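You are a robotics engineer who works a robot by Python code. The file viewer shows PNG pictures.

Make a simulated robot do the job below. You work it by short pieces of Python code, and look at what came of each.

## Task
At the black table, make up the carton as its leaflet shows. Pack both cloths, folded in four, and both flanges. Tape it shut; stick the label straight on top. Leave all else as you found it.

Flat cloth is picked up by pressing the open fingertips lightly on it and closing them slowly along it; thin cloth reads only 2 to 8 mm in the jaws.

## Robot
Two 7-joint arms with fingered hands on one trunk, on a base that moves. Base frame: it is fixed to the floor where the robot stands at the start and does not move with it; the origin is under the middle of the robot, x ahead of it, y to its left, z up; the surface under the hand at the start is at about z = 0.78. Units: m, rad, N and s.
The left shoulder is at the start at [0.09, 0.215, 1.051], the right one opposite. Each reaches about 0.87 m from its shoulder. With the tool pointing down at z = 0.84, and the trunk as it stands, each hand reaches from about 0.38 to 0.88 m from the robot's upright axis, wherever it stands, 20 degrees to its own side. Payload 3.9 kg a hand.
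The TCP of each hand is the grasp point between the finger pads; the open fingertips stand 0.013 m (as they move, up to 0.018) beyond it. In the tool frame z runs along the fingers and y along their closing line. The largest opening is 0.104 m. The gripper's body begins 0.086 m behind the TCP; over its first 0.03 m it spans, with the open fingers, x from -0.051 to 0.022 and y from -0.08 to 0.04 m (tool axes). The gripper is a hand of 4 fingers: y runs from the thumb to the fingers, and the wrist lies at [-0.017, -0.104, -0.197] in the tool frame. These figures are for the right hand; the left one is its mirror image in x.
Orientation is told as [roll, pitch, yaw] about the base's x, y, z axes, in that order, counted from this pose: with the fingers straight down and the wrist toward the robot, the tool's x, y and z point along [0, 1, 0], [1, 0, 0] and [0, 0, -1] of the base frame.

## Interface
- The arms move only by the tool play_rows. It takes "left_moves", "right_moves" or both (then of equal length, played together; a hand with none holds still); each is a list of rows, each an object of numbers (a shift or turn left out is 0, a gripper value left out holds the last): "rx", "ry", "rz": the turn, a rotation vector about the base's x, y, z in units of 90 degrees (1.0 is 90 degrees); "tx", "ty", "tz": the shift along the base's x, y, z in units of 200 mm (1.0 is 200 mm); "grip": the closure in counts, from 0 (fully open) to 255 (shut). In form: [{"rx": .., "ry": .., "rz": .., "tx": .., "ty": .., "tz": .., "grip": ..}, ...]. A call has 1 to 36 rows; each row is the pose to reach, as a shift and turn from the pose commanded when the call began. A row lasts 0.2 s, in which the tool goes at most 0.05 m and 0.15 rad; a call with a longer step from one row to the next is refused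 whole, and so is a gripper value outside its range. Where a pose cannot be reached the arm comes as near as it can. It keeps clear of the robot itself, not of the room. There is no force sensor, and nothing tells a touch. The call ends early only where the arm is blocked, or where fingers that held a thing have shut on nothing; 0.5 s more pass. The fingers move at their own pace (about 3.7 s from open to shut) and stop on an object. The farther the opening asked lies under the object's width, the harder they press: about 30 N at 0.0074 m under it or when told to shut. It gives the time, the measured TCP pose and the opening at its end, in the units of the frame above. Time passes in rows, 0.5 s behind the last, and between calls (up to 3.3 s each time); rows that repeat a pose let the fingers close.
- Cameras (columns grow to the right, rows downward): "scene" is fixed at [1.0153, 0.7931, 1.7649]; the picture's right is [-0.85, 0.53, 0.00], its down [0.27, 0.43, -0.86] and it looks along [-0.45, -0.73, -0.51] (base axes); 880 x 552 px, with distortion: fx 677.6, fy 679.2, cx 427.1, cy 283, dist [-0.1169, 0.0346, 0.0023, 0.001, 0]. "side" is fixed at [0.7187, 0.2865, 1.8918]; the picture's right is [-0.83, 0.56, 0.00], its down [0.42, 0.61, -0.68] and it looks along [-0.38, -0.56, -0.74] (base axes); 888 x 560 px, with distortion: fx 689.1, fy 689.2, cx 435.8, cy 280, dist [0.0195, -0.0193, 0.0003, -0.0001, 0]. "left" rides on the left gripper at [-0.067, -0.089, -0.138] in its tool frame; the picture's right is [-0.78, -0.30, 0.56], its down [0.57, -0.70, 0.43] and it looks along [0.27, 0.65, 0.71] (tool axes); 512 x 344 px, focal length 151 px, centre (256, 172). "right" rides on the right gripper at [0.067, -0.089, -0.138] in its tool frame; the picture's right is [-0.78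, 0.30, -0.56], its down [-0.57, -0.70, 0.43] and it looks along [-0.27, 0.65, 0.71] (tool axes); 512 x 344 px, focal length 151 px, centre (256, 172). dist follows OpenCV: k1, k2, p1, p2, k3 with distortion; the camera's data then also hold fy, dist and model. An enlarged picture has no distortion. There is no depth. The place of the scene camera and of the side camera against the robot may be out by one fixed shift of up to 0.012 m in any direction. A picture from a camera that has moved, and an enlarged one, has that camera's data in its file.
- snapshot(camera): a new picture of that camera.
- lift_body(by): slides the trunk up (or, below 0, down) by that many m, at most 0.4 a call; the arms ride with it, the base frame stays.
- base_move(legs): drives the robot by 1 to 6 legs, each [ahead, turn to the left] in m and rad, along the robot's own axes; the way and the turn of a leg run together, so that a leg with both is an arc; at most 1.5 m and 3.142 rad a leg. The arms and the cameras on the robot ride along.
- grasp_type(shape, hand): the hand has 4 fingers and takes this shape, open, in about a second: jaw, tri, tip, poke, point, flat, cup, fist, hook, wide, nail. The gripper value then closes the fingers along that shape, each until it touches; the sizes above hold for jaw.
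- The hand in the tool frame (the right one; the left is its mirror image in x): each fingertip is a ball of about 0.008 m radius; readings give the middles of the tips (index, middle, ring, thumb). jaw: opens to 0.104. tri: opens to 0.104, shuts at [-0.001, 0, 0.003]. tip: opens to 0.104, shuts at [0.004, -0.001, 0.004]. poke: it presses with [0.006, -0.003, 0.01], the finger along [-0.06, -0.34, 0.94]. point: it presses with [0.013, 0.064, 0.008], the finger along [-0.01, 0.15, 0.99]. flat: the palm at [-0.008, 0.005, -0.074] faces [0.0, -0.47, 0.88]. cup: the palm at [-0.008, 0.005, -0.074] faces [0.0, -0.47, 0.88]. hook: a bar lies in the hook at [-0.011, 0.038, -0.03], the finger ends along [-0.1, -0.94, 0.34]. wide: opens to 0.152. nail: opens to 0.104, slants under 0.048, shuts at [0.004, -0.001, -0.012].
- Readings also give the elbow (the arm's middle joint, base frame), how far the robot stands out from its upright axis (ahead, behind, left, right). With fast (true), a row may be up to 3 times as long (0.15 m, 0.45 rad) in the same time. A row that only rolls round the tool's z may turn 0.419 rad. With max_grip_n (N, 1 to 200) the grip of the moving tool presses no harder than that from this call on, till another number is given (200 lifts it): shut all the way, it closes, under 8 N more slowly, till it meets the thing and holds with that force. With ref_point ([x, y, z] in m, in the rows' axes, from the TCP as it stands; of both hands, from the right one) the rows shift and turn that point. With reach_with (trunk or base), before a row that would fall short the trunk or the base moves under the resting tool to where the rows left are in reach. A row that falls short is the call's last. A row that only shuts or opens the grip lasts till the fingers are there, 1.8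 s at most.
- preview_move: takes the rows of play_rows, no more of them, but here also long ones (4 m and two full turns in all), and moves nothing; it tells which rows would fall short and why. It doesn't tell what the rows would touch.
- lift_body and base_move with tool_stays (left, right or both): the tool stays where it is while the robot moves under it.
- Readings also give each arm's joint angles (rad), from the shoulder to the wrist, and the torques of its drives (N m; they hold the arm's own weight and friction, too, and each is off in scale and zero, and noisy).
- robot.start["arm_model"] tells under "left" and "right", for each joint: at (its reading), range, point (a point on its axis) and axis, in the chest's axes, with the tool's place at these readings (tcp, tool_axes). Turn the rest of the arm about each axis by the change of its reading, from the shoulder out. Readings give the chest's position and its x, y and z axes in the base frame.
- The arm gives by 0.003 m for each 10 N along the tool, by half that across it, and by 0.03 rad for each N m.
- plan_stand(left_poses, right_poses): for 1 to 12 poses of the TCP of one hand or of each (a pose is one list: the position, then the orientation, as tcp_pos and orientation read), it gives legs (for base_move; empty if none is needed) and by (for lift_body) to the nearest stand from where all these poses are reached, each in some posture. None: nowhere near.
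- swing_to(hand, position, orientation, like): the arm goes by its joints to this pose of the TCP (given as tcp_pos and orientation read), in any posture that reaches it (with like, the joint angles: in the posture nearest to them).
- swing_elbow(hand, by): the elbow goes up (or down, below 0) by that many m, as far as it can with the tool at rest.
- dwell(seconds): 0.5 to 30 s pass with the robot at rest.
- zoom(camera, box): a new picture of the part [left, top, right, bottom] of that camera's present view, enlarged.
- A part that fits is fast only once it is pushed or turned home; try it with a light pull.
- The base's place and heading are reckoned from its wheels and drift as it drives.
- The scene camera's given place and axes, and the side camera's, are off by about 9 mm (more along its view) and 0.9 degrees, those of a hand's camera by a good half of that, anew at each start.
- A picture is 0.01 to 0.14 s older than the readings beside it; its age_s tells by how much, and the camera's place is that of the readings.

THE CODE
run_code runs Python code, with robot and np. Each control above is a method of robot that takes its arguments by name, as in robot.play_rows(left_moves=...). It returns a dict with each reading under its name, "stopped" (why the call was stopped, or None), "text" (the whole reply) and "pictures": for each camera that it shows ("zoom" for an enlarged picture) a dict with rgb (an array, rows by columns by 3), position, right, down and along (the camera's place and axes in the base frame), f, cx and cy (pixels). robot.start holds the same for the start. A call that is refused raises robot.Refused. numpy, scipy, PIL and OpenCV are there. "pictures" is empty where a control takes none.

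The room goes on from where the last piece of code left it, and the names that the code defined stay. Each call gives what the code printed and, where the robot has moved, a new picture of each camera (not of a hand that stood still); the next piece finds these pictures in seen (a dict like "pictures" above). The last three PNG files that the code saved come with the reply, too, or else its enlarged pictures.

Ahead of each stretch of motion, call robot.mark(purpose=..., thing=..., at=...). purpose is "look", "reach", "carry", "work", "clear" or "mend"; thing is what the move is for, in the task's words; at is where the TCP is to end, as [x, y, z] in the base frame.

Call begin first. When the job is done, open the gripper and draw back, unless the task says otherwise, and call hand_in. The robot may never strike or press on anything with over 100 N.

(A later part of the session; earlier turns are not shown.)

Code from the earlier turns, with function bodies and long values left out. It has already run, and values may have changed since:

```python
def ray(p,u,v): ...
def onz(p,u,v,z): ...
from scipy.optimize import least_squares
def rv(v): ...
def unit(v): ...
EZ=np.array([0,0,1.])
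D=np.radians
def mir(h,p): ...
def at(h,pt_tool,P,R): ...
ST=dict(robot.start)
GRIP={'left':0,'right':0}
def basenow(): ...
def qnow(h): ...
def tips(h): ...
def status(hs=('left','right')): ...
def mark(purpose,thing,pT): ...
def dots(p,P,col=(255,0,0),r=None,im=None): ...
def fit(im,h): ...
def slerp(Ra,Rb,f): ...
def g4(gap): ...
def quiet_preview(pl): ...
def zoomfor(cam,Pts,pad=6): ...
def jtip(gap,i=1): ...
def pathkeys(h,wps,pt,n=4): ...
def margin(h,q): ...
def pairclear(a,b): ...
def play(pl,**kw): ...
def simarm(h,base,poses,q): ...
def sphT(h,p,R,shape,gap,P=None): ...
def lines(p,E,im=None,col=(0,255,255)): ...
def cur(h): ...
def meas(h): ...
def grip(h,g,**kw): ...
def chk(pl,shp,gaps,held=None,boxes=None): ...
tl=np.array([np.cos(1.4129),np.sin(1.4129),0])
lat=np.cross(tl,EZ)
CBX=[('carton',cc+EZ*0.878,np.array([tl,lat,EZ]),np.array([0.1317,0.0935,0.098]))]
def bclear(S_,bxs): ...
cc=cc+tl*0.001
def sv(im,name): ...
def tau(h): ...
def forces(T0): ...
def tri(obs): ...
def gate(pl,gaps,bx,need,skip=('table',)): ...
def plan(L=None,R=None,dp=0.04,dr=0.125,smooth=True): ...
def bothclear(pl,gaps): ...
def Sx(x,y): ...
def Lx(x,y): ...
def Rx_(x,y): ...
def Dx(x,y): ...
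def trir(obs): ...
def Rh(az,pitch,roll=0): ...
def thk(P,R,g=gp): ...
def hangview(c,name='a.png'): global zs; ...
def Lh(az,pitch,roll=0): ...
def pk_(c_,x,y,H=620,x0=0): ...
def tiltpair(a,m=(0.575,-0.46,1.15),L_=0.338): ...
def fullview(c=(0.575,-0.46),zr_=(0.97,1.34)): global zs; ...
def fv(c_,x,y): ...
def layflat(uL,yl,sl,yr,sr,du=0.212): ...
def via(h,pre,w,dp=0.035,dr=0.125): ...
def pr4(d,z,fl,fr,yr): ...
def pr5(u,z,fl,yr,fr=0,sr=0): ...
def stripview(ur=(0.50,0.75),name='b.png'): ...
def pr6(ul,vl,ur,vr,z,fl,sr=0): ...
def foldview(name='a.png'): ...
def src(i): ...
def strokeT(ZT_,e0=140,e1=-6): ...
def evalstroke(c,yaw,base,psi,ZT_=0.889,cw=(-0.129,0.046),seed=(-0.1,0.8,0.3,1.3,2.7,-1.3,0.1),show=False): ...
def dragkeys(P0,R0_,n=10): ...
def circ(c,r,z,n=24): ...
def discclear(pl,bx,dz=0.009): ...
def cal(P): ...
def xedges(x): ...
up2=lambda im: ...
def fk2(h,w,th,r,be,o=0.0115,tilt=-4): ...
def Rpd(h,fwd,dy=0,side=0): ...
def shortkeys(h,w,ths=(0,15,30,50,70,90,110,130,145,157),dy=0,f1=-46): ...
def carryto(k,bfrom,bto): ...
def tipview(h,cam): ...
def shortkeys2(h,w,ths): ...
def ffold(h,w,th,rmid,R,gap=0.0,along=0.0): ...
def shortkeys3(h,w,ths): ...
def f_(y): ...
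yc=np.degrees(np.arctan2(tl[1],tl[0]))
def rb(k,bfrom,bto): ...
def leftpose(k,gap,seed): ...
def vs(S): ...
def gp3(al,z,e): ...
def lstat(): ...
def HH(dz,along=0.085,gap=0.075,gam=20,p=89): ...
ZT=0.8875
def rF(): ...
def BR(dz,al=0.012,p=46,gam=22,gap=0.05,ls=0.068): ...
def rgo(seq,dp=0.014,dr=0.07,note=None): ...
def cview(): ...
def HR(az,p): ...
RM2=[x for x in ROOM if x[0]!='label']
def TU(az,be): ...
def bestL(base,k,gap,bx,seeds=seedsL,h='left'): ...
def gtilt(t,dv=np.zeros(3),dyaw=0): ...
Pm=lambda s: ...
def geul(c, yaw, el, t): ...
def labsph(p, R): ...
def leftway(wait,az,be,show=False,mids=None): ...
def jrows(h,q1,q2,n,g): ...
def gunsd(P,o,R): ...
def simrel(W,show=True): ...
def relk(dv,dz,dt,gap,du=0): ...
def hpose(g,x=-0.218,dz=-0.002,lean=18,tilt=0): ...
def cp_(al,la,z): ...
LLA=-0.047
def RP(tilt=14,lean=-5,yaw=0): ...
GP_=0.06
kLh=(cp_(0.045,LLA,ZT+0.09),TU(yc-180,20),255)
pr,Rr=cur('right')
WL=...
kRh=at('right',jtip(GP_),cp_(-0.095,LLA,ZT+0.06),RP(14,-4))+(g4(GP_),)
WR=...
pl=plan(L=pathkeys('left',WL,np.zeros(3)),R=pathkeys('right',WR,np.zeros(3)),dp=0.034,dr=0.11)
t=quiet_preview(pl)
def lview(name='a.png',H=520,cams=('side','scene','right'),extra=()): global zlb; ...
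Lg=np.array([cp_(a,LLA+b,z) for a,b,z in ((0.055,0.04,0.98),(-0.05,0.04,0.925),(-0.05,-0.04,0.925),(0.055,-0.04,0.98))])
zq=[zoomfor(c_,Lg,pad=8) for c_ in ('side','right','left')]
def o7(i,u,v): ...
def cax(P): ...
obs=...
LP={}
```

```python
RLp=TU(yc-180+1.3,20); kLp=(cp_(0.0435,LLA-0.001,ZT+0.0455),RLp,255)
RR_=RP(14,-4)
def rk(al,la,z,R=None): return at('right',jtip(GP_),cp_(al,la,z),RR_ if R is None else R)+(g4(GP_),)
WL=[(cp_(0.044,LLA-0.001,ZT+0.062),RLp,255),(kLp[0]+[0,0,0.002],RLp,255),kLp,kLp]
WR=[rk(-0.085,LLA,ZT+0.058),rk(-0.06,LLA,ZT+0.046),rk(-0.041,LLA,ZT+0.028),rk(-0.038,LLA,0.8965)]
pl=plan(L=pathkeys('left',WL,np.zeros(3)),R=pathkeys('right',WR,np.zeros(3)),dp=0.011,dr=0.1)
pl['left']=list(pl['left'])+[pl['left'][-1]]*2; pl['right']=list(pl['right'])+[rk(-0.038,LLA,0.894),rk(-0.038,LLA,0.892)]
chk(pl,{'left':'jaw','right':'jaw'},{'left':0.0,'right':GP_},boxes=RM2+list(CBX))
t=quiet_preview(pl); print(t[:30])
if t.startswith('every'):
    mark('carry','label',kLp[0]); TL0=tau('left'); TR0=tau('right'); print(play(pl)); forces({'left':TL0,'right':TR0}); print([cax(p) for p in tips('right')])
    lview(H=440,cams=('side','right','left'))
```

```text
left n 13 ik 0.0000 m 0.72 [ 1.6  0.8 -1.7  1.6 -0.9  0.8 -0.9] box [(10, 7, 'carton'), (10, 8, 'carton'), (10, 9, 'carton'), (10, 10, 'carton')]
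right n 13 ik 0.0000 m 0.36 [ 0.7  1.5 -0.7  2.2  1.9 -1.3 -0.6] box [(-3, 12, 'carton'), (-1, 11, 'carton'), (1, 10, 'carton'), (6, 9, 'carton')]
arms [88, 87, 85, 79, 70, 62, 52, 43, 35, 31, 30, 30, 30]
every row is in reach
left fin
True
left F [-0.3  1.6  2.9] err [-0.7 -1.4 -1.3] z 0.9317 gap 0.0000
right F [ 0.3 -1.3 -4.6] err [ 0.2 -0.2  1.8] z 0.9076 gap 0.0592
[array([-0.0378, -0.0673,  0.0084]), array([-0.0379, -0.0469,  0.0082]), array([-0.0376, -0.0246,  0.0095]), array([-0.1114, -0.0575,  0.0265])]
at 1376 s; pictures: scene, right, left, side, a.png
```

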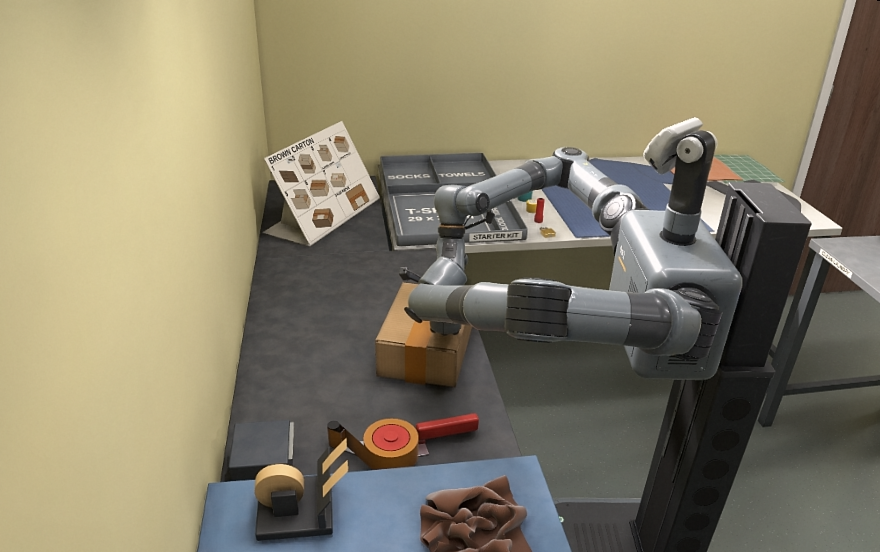

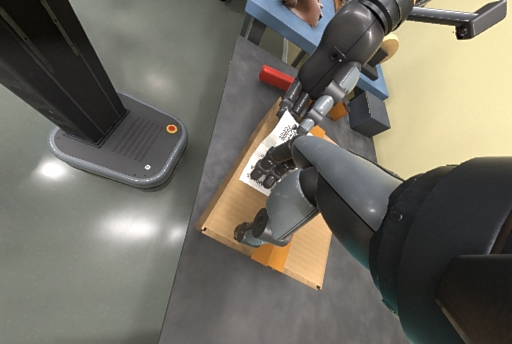

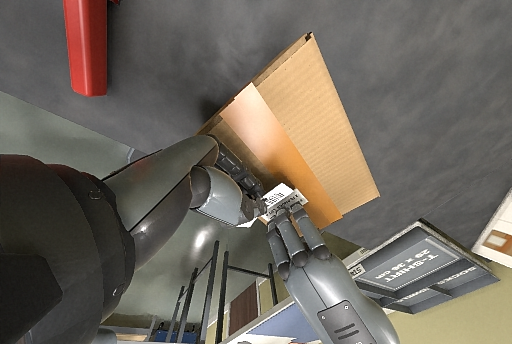

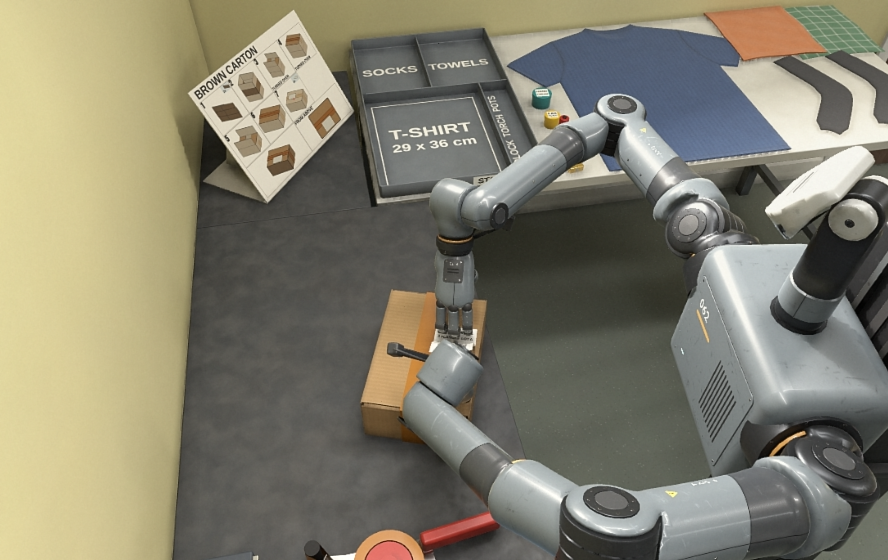

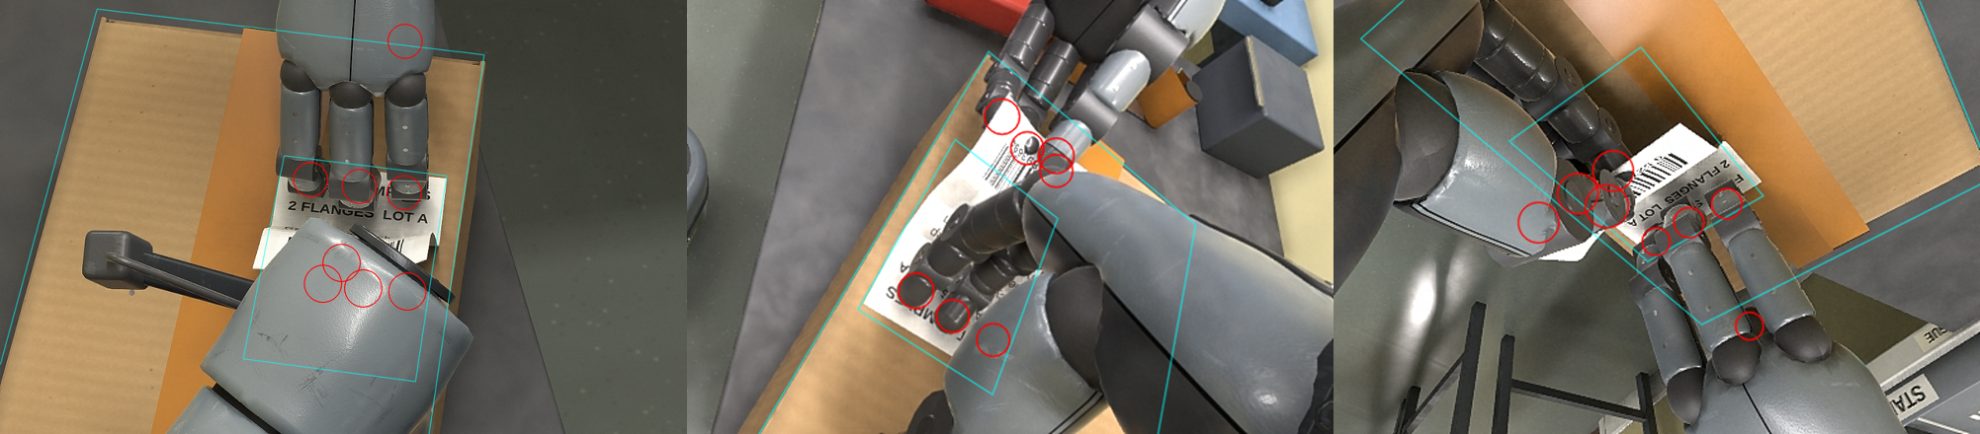

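```python
p0=cur('left')[0].copy()
rows=[(p0+[0,0,0.001],RLp,g4(0.006)),(p0+[0,0,0.002],RLp,g4(0.012)),(p0+tl*0.003+[0,0,0.003],RLp,g4(0.017)),(p0+tl*0.009+[0,0,0.003],RLp,g4(0.02)),(p0+tl*0.018+[0,0,0.003],RLp,g4(0.022)),(p0+tl*0.03+[0,0,0.004],RLp,g4(0.024)),(p0+tl*0.045+[0,0,0.006],RLp,g4(0.026)),(p0+tl*0.06+[0,0,0.012],RLp,g4(0.028))]
pl={'left':rows}
if gate(pl,0.022,RM2+list(CBX),4):
    mark('clear','label',rows[-1][0]); print(play(pl)); forces({'left':TL0,'right':TR0})
    lview(H=440,cams=('side','right','left'))
```

```text
left n 8 ik 0.000 m 0.70 (7, 'carton', 'f1', 0) [ 1.6  0.9 -1.7  1.7 -0.8  0.8 -1.1]
True
left F [-1.9 -1.4 -0.1] err [ 1.  -1.4 -1.9] z 0.9431 gap 0.0290
right F [-1.1 -1.7 -4. ] err [0.5 0.2 1.4] z 0.9072 gap 0.0598
at 1379 s; pictures: scene, left, side, a.png
```

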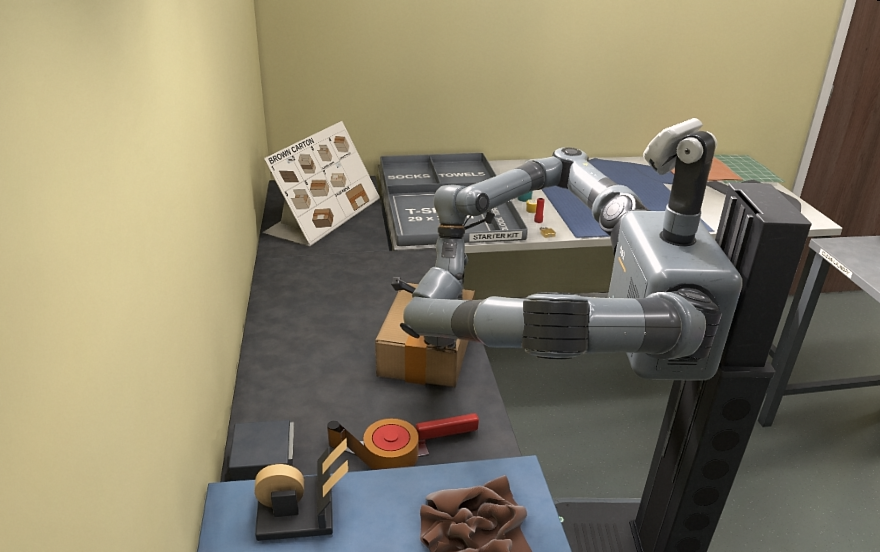

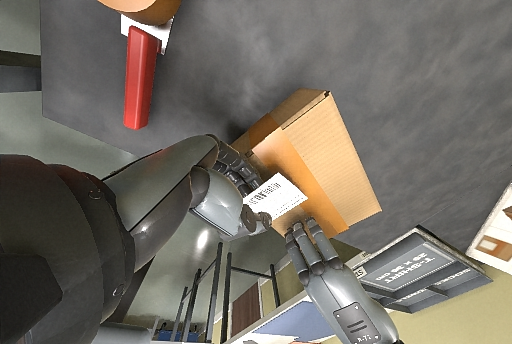

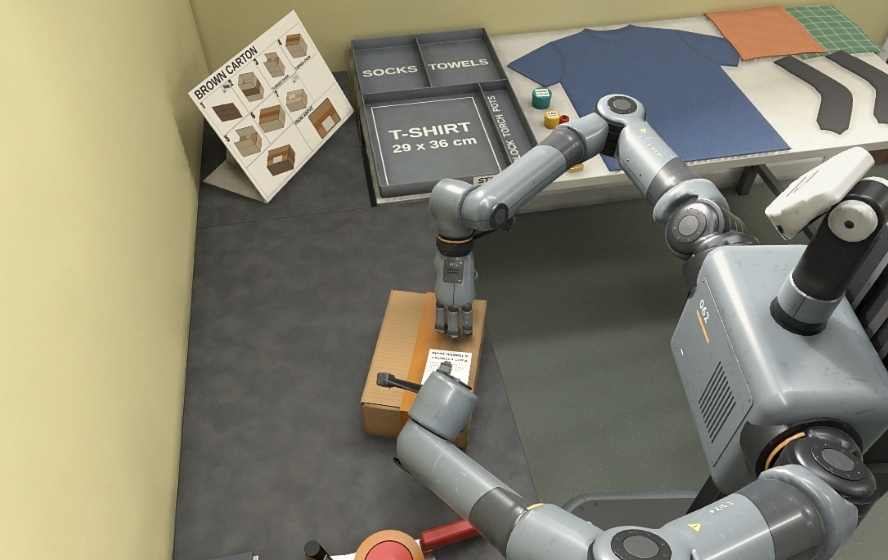

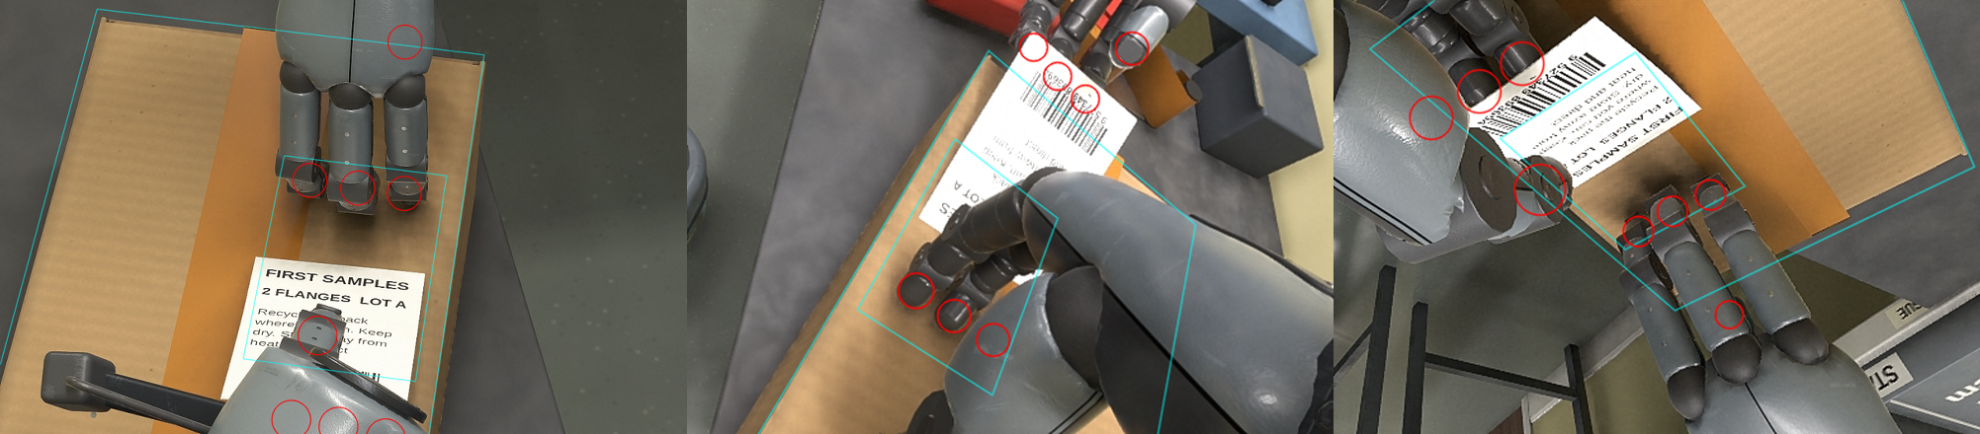

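```python
Lg=np.array([cp_(a,LLA+b,z) for a,b,z in ((0.125,0.04,0.94),(0.0,0.04,0.888),(0.0,-0.04,0.888),(0.125,-0.04,0.94))])
zq=[zoomfor(c_,Lg,pad=8) for c_ in ('side','right','left')]
for z,n in zip(zq,'abc'): sv(fit(np.asarray(z['rgb']),700),n+'.png')
print([cax(p) for p in tips('left')],cax(meas('left')[0]))
```

```text
[array([ 0.1056, -0.0381,  0.0335]), array([ 0.1059, -0.0578,  0.0332]), array([ 0.1093, -0.0778,  0.0347]), array([ 0.0916, -0.0467,  0.0758])] [ 0.1023 -0.0466  0.0556]
at 1379 s; pictures: a.png, b.png, c.png
```

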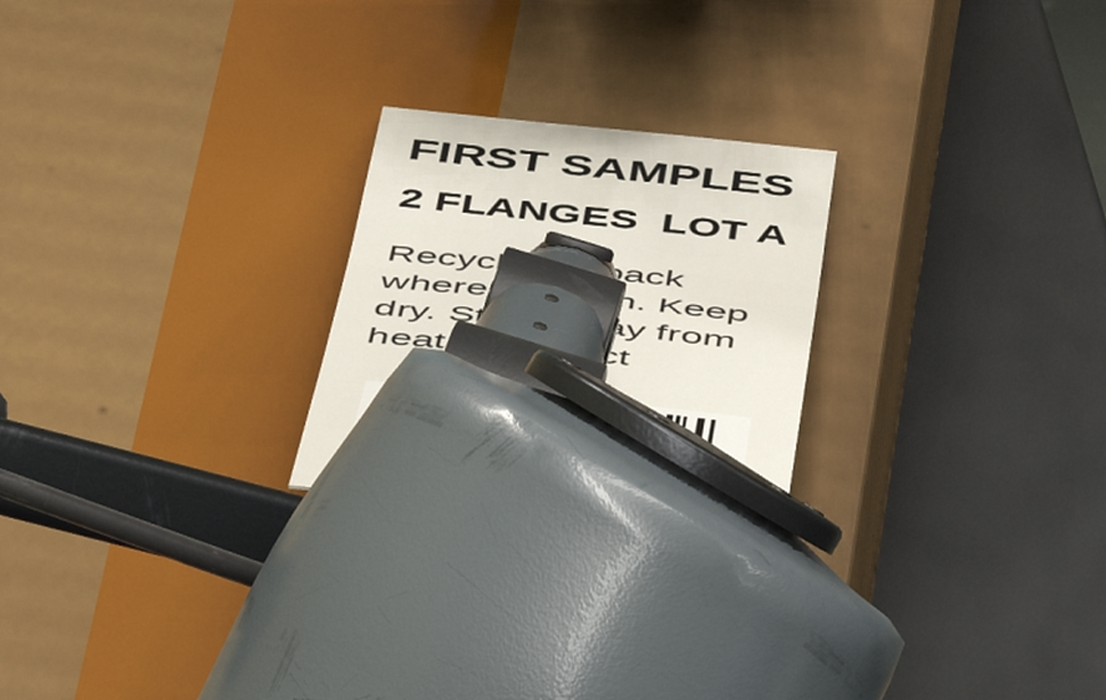

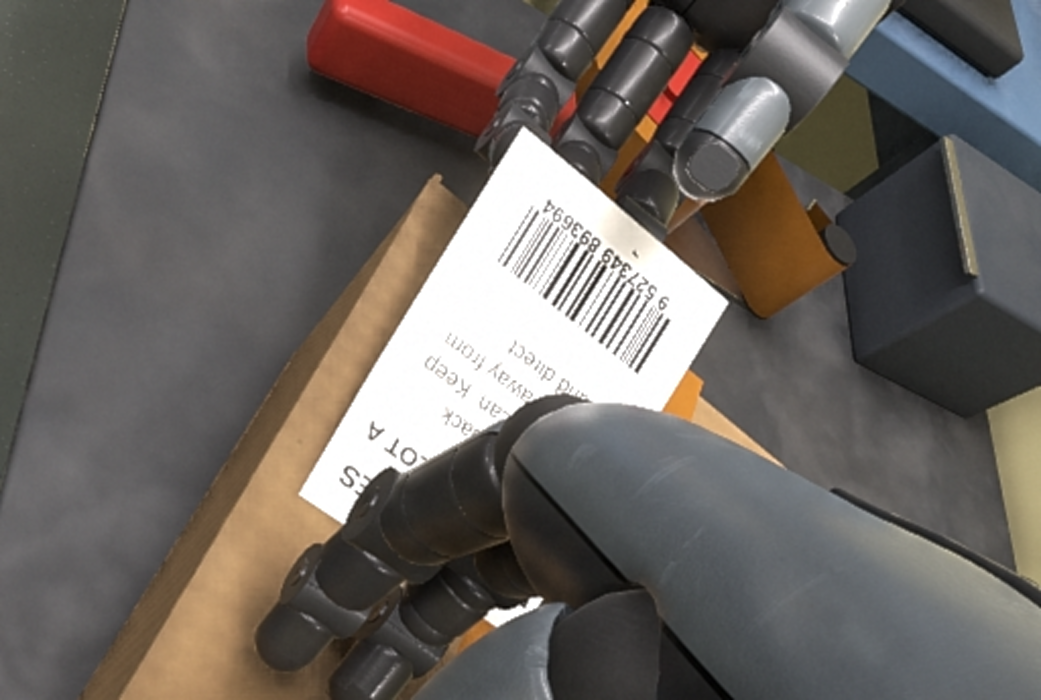

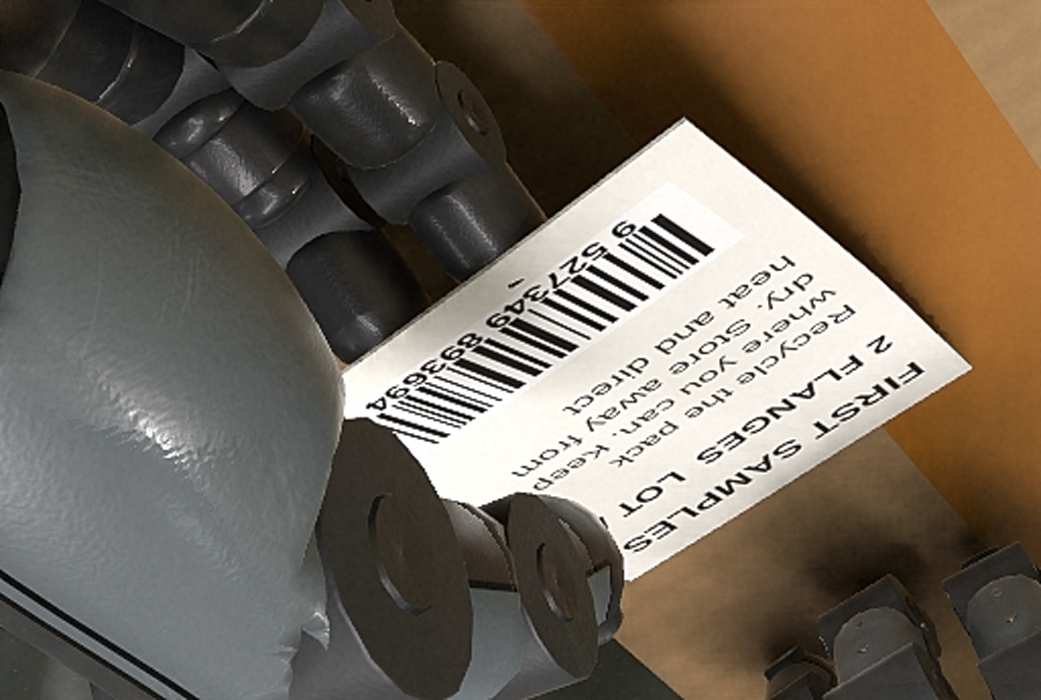

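```python
obs={'FA':[o7(0,383,106),o7(2,971,368)],'FB':[o7(0,838,151),o7(1,299,496)],'NA_sr':[o7(0,289,488),o7(1,729,300)],'NA_rl':[o7(1,729,300),o7(2,685,118)],'NA_sl':[o7(0,289,488),o7(2,685,118)]}
for k,o in obs.items():
    P=tri(o); LP[k]=P; print(k,cax(P),[round(np.linalg.norm(np.cross(P-ray(*x)[0],unit(ray(*x)[1])))*1000,1) for x in o])
for z in (0.0,0.005,0.01): print(z,cax(onz(*o7(0,383,106),ZT+z)),cax(onz(*o7(0,838,151),ZT+z)),'left',cax(onz(*o7(2,971,368),ZT+z)),'right',cax(onz(*o7(1,299,496),ZT+z)))
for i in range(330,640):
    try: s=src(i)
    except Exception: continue
# how the left hand clears the top when steeper
for be in (20,30,35,40,45,50):
    S=sphT('left',np.zeros(3),TU(-110,be),'jaw',0.029); it=TU(-110,be)@mir('left',jtip(0.029,0))
    print(be,'index centre above lowest point %.4f'%(it[2]-(S[0][:,2]-S[1]).min()),[round(x,4) for x in ((TU(-110,be)@mir('left',jtip(0.029,3))-it)@np.c_[tl,lat,EZ])])
```

```text
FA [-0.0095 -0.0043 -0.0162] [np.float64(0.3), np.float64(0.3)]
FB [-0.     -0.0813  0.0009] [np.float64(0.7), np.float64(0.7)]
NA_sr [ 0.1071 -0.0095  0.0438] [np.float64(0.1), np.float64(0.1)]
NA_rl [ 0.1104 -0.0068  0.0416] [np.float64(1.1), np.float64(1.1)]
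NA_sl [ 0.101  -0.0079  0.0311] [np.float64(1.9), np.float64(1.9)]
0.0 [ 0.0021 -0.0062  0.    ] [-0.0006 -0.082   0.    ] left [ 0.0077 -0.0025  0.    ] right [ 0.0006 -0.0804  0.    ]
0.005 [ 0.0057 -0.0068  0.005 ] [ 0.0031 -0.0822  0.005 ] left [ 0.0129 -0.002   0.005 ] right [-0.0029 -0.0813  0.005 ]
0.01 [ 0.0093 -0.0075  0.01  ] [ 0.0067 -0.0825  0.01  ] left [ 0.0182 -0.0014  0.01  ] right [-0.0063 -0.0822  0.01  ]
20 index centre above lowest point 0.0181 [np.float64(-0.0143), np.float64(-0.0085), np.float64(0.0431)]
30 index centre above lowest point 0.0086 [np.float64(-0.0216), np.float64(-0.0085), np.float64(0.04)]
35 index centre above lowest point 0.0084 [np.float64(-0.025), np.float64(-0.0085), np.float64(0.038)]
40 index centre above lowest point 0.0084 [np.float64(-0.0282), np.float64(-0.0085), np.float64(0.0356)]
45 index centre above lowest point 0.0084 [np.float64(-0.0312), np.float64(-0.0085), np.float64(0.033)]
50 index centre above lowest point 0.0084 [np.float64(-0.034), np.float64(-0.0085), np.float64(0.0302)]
at 1379 s; pictures: none, as the robot has not moved
```

```python
p0=cur('left')[0].copy(); RL2=TU(yc-180-0.6,20)
pl=plan(L=[(p0+[0,0,0.016],RL2,GRIP['left'])],R=[rk(-0.05,LLA,ZT+0.05)],dp=0.014)
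mark('mend','label',p0+[0,0,0.016]); print(play(pl))
Lg=np.array([cp_(a,LLA+b,z) for a,b,z in ((0.125,0.04,0.955),(-0.01,0.04,0.888),(-0.01,-0.04,0.888),(0.125,-0.04,0.955))])
zq=[zoomfor(c_,Lg,pad=8) for c_ in ('side','right','left')]
for z,n in zip(zq,'abc'): sv(fit(np.asarray(z['rgb']),700),n+'.png')
print([cax(p) for p in tips('left')],cax(meas('left')[0]))
```

```text
True
[array([ 0.1056, -0.0382,  0.0495]), array([ 0.1066, -0.0579,  0.0492]), array([ 0.1105, -0.0779,  0.0507]), array([ 0.0919, -0.0471,  0.0917])] [ 0.1026 -0.0468  0.0716]
at 1381 s; pictures: scene, right, left, side, a.png, b.png, c.png
```

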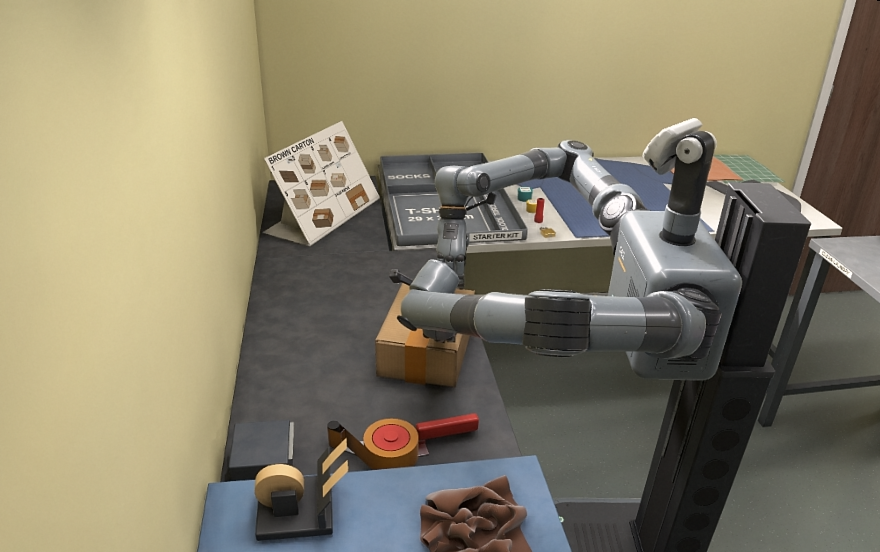

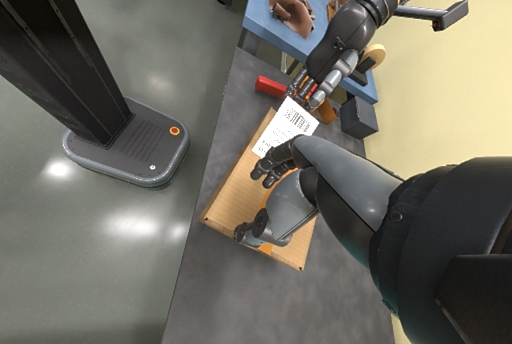

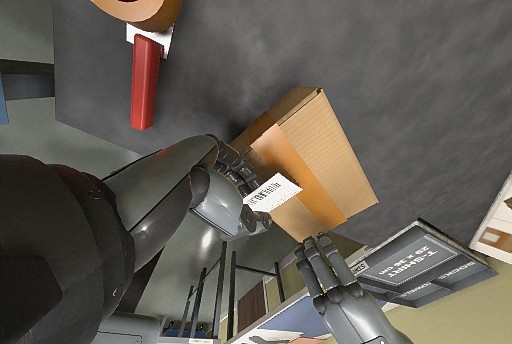

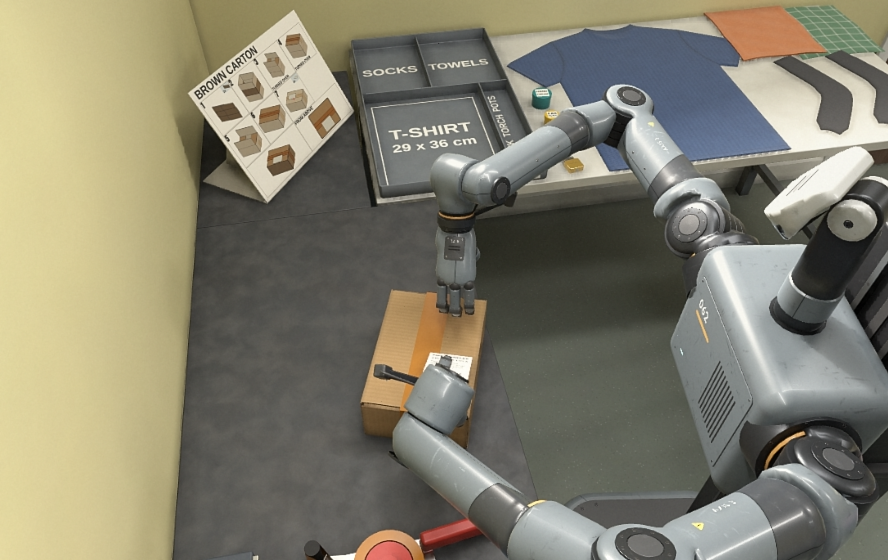

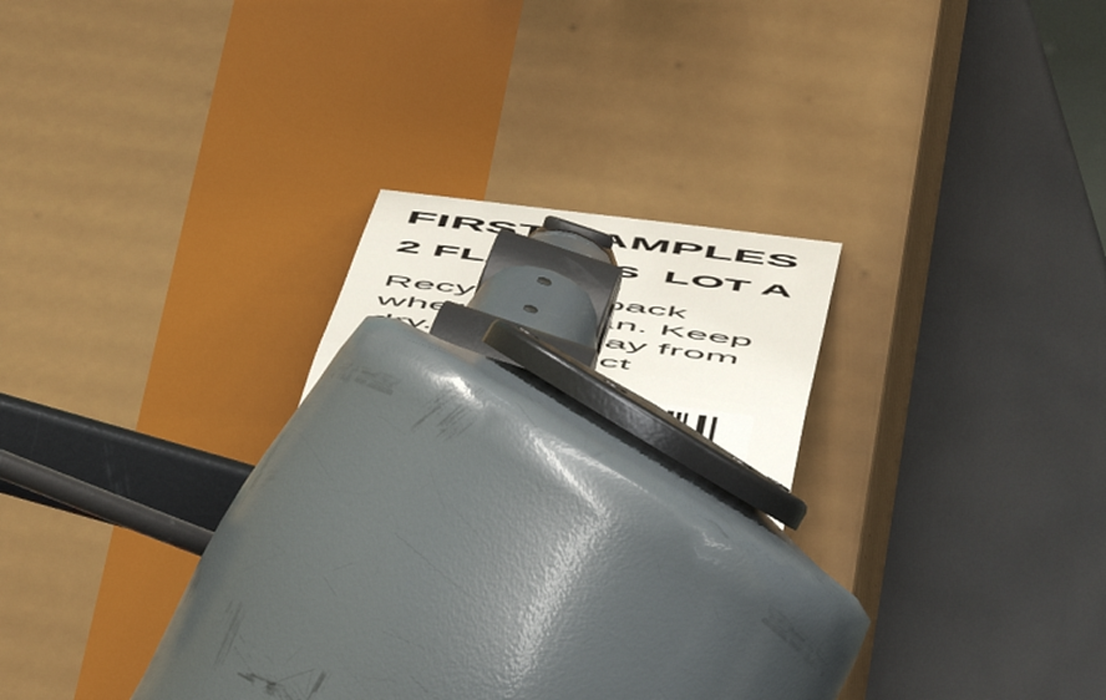

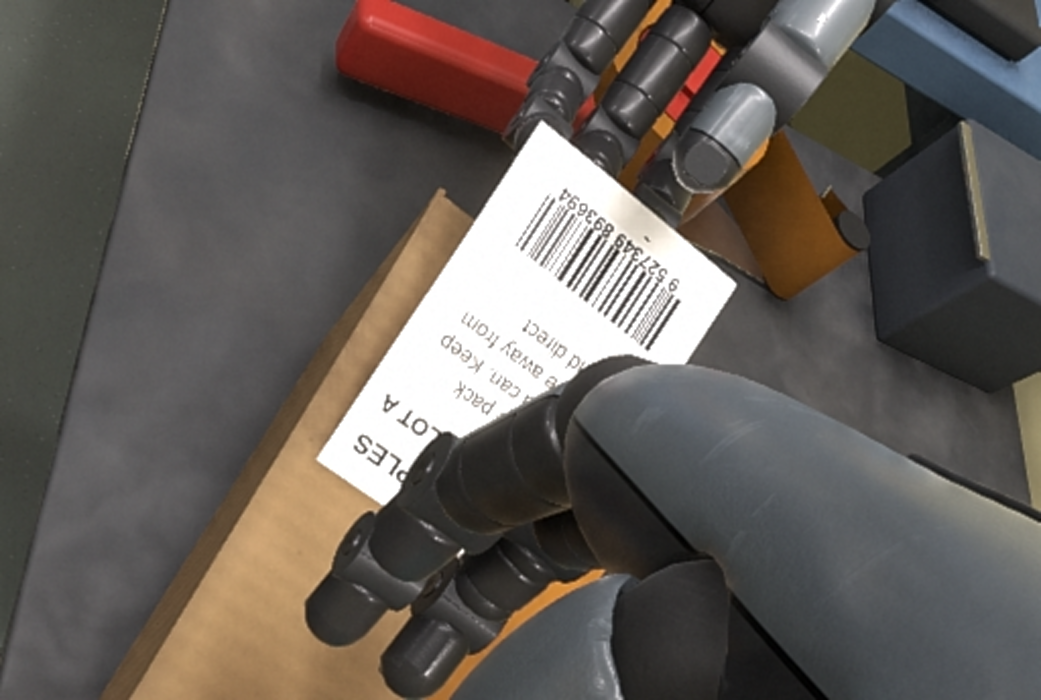

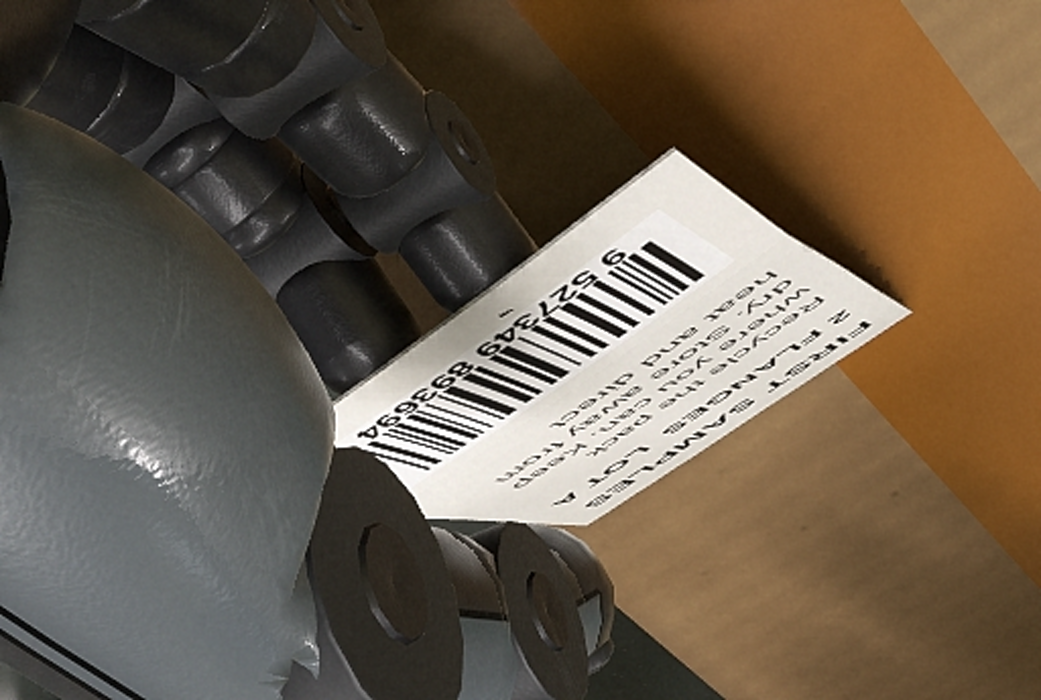

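```python
obs={'FB':[o7(0,842,242),o7(1,317,460)],'NA_rl':[o7(1,737,283),o7(2,675,148)]}
for k,o in obs.items():
    P=tri(o); LP[k]=P; print(k,cax(P),[round(np.linalg.norm(np.cross(P-ray(*x)[0],unit(ray(*x)[1])))*1000,1) for x in o])
for z in (0.0,0.005): print(z,cax(onz(*o7(0,381,189),ZT+z)),cax(onz(*o7(0,842,242),ZT+z)),'left',cax(onz(*o7(2,912,312),ZT+z)),cax(onz(*o7(2,587,524),ZT+z)),'right',cax(onz(*o7(1,317,460),ZT+z)))
# near tile in the left tool's frame, from the left camera: two corners, the kink, and known sizes
pT,RT_=meas('left'); 
def f(x):
    R=rv(x[3:])@np.c_[-tl*np.cos(D(22))-EZ*np.sin(D(22)),-lat,np.cross(-tl*np.cos(D(22))-EZ*np.sin(D(22)),-lat)]; o=x[:3]; r=[]
    for (z,u,v),q in ((o7(2,675,148),(0,0,0)),(o7(2,786,232),(0.0378,0,0)),(o7(1,737,283),(0,0,0)),(o7(1,541,121),(0,0.075,0)),(o7(1,478,222),(0.0378,0.075,0))):
        a,d=ray(z,u,v); r+=list(np.cross(o+R@q-a,unit(d))*1000)
    for z,u,v in (o7(2,336,402),):
        a,d=ray(z,u,v); n=unit(np.cross(d,R[:,1])); r.append((o-a)@n*1000)
    return np.r_[r,x[3:]*3]
s=least_squares(f,np.r_[LP['NA_rl'],0,0,0]); Rt_=rv(s.x[3:])@np.c_[-tl*np.cos(D(22))-EZ*np.sin(D(22)),-lat,np.cross(-tl*np.cos(D(22))-EZ*np.sin(D(22)),-lat)]
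print(np.round(s.fun,1)); print('NA',cax(s.x[:3]),'along',np.round(Rt_[:,0]@np.c_[tl,lat,EZ],3),'across',np.round(Rt_[:,1]@np.c_[tl,lat,EZ],3))
TIL=(RT_.T@(s.x[:3]-pT),RT_.T@Rt_)
```

```text
FB [ 0.0092 -0.0833  0.0015] [np.float64(0.6), np.float64(0.6)]
NA_rl [ 0.1093 -0.0069  0.0578] [np.float64(0.9), np.float64(0.9)]
0.0 [ 0.0094 -0.0084  0.    ] [ 0.0082 -0.0839  0.    ] left [ 0.0144 -0.0049  0.    ] [ 0.0131 -0.0795  0.    ] right [ 0.0102 -0.0825  0.    ]
0.005 [ 0.013 -0.009  0.005] [ 0.0118 -0.0841  0.005 ] left [ 0.019  -0.0043  0.005 ] [ 0.0177 -0.077   0.005 ] right [ 0.007  -0.0831  0.005 ]
[-1.1 -0.6  0.8  0.3 -1.5  0.8  0.2  0.1  0.3 -1.3  1.5  1.1  2.1 -0.3  0.8  0.5  0.2  0.   0.1]
NA [ 0.1097 -0.0073  0.0575] along [-0.901  0.003 -0.434] across [-0.019 -0.999  0.033]
at 1381 s; pictures: none, as the robot has not moved
```

```python
def lk(al,z,be,gap=0.029,la=LLA+0.0375+0.001):
    R=TU(yc-180-1.1,be); o=TIL[0]+mir('left',jtip(gap,0)-jtip(0.029,0)); return (cp_(al,la,ZT+z)-R@o,R,g4(gap))
def rk2(al,la,z,tilt,gap): return at('right',jtip(gap),cp_(al,la,z),RP(tilt,-4))+(g4(gap),)
for lg in (0.029,0.012):
  for be in (33,36):
    k=lk(0.048,0.0265,be,lg); SL=sphT('left',k[0],k[1],'jaw',lg,simarm('left',basenow(),[k[:2]]*3,qnow('left'))[-1][3])
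    print('left gap',lg,'be',be,bclear(SL,list(CBX)),'tcp',cax(k[0]))
    for tilt,gap in ((14,0.06),(7,0.06),(6,0.085),(4,0.104)):
        out=[]
        for al in (-0.035,-0.015,-0.005,0.004):
            kr=rk2(al,LLA,0.8955,tilt,gap); r=simarm('right',basenow(),[kr[:2]]*3,qnow('right'))[-1]; S=sphT('right',kr[0],kr[1],'jaw',gap,r[3]); c=pairclear(SL,S); out.append((round(c[0]*1000),c[1],c[2]))
        print('   ',tilt,gap,out,'thumb z %.4f'%((kr[0]+kr[1]@jtip(gap,3))[2]-0.8955),'m %.2f'%margin('right',r[0]))
```

```text
left gap 0.029 be 33 (9, 'carton', 'f1') tcp [ 0.0384 -0.0482  0.0385]
    14 0.06 [(13, 'th', 'f1'), (-6, 'th', 'f1'), (-13, 'th', 'f1'), (-10, 'th', 'f1')] thumb z 0.0213 m 0.35
    7 0.06 [(19, 'th', 'f1'), (0, 'th', 'f1'), (-9, 'th', 'f1'), (-13, 'th', 'f1')] thumb z 0.0122 m 0.36
    6 0.085 [(30, 'th', 'f1'), (10, 'th', 'f1'), (1, 'th', 'f1'), (-7, 'th', 'f1')] thumb z 0.0140 m 0.37
    4 0.104 [(40, 'th', 'f1'), (20, 'th', 'f1'), (10, 'th', 'f1'), (2, 'th', 'f1')] thumb z 0.0121 m 0.38
left gap 0.029 be 36 (9, 'carton', 'f1') tcp [ 0.0378 -0.0482  0.038 ]
    14 0.06 [(12, 'th', 'f1'), (-7, 'th', 'f1'), (-14, 'th', 'f1'), (-11, 'th', 'f1')] thumb z 0.0213 m 0.35
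    7 0.06 [(18, 'th', 'f1'), (-2, 'th', 'f1'), (-10, 'th', 'f1'), (-12, 'th', 'f1')] thumb z 0.0122 m 0.36
    6 0.085 [(28, 'th', 'f1'), (9, 'th', 'f1'), (0, 'th', 'f1'), (-7, 'th', 'f1')] thumb z 0.0140 m 0.37
    4 0.104 [(38, 'th', 'f1'), (19, 'th', 'f1'), (9, 'th', 'f1'), (1, 'th', 'f1')] thumb z 0.0121 m 0.38
left gap 0.012 be 33 (7, 'carton', 'f1') tcp [ 0.0431 -0.0473  0.0316]
    14 0.06 [(24, 'th', 'f1'), (6, 'th', 'f1'), (-3, 'th', 'f1'), (-12, 'th', 'f1')] thumb z 0.0213 m 0.35
    7 0.06 [(31, 'th', 'f1'), (12, 'th', 'f1'), (3, 'th', 'f1'), (-6, 'th', 'f1')] thumb z 0.0122 m 0.36
    6 0.085 [(41, 'th', 'f1'), (22, 'th', 'f1'), (12, 'th', 'f1'), (4, 'th', 'f1')] thumb z 0.0140 m 0.37
    4 0.104 [(49, 'th', 'f1'), (29, 'th', 'f1'), (20, 'th', 'f1'), (11, 'th', 'f1')] thumb z 0.0121 m 0.38
left gap 0.012 be 36 (10, 'carton', 'f1') tcp [ 0.0428 -0.0473  0.0313]
    14 0.06 [(24, 'th', 'f1'), (5, 'th', 'f1'), (-5, 'th', 'f1'), (-13, 'th', 'f1')] thumb z 0.0213 m 0.35
    7 0.06 [(30, 'th', 'f1'), (11, 'th', 'f1'), (1, 'th', 'f1'), (-7, 'th', 'f1')] thumb z 0.0122 m 0.36
    6 0.085 [(41, 'th', 'f1'), (21, 'th', 'f1'), (12, 'th', 'f1'), (3, 'th', 'f1')] thumb z 0.0140 m 0.37
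    4 0.104 [(49, 'th', 'f1'), (29, 'th', 'f1'), (19, 'th', 'f1'), (10, 'th', 'f1')] thumb z 0.0121 m 0.38
at 1381 s; pictures: none, as the robot has not moved
```

```python
GP_=0.104
WL=[lk(0.098,0.074,18),lk(0.06,0.078,17),lk(0.0435,0.064,19),lk(0.0475,0.046,21),lk(0.0495,0.034,27),lk(0.048,0.0255,34)]
a=rk2(-0.075,LLA,ZT+0.05,7,GP_); b_=rk2(-0.07,LLA,ZT+0.048,5,GP_); c_=rk2(-0.045,LLA,ZT+0.028,5,GP_)
pr,Rr=cur('right')
WR=[(pr*0.6+a[0]*0.4,slerp(Rr,a[1],0.4),g4(0.075)),(pr*0.2+a[0]*0.8,slerp(Rr,a[1],0.8),g4(0.09)),a,b_,rk2(-0.058,LLA,ZT+0.04,5,GP_),c_]
pl=plan(L=pathkeys('left',WL,np.zeros(3)),R=pathkeys('right',WR,np.zeros(3)),dp=0.009,dr=0.05)
chk(pl,{'left':'jaw','right':'jaw'},{'left':0.029,'right':GP_},boxes=RM2+list(CBX))
t=quiet_preview(pl); print(t[:30])
if t.startswith('every'):
    mark('mend','label',WL[-1][0]); TL0=tau('left'); print(play(pl)); forces({'left':TL0}); print([cax(p) for p in tips('left')],[cax(p) for p in tips('right')])
    lview(H=440,cams=('side','right','left'))
```

```text
left n 17 ik 0.0000 m 0.72 [ 1.8  0.6 -1.7  1.5 -1.   1.  -0.8] box [(8, 16, 'carton'), (10, 15, 'carton'), (13, 14, 'carton'), (14, 13, 'carton')]
right n 17 ik 0.0000 m 0.38 [ 0.5  1.7 -0.4  2.1  2.2 -1.2 -0.8] box [(20, 16, 'carton'), (23, 15, 'carton'), (28, 14, 'carton'), (32, 13, 'carton')]
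arms [96, 101, 102, 100, 96, 91, 87, 84, 81, 80, 82, 80, 75, 68, 62, 54, 50]
every row is in reach
left fin
True
left F [2.3 1.8 1.8] err [ 0.8 -0.7 -1.2] z 0.9236 gap 0.0301
[array([ 0.0458, -0.0385,  0.0153]), array([ 0.0471, -0.0582,  0.0152]), array([ 0.0508, -0.0781,  0.0175]), array([ 0.0225, -0.0479,  0.053 ])] [array([-0.0468, -0.0698,  0.0298]), array([-0.0468, -0.0472,  0.0274]), array([-0.0458, -0.0233,  0.0298]), array([-0.1664, -0.0581,  0.0411])]
at 1384 s; pictures: scene, right, left, side, a.png
```

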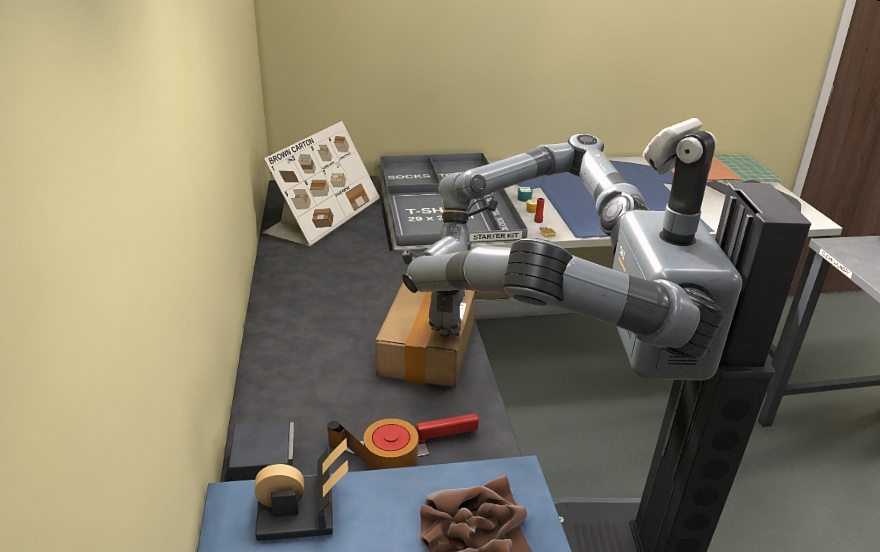

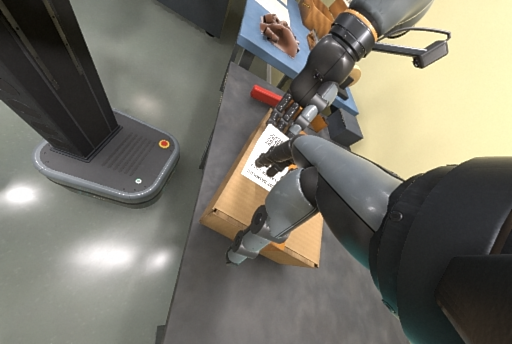

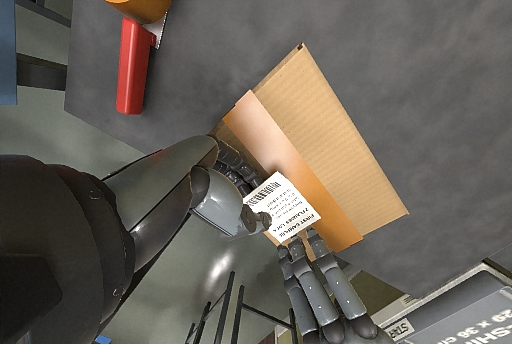

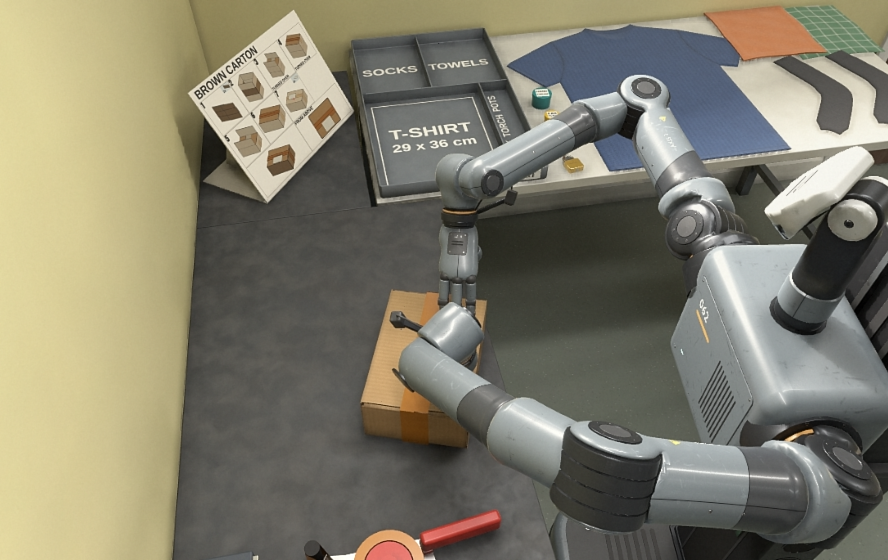

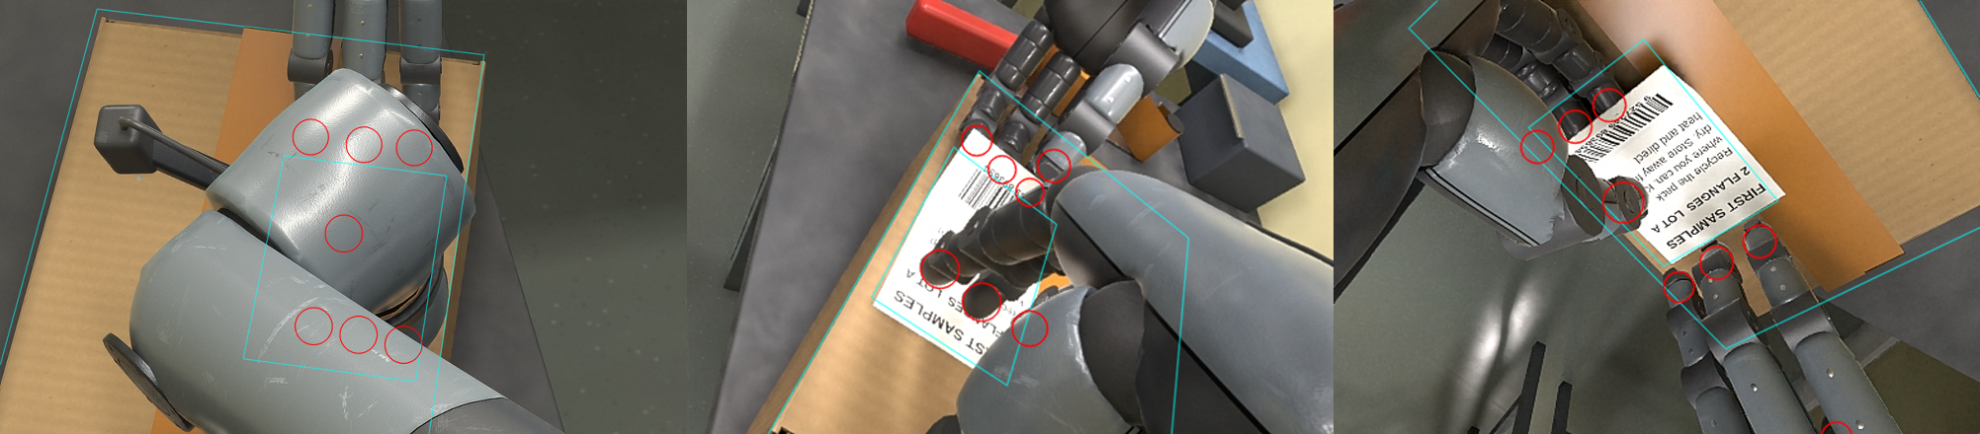

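```python
rows=[rk2(-0.038,LLA,z,5,GP_) for z in (0.905,0.897,0.892,0.888,0.885)]
pl={'right':rows}; mark('work','label',rows[-1][0]); TR0=tau('right'); TL0=tau('left'); print(play(pl)); forces({'left':TL0,'right':TR0}); print([cax(p) for p in tips('right')])
lview(H=520,cams=('right','left'))
```

```text
True
left F [-0.5  0.4 -0.3] err [-0.9 -0.9 -0.8] z 0.9240 gap 0.0301
right F [  1.6   0.2 -15.7] err [0.1 0.2 6.4] z 0.9013 gap 0.1001
[array([-0.0384, -0.0696,  0.008 ]), array([-0.0377, -0.0473,  0.0064]), array([-0.0372, -0.0231,  0.0087]), array([-0.1567, -0.0575,  0.0166])]
at 1386 s; pictures: scene, right, side, a.png
```

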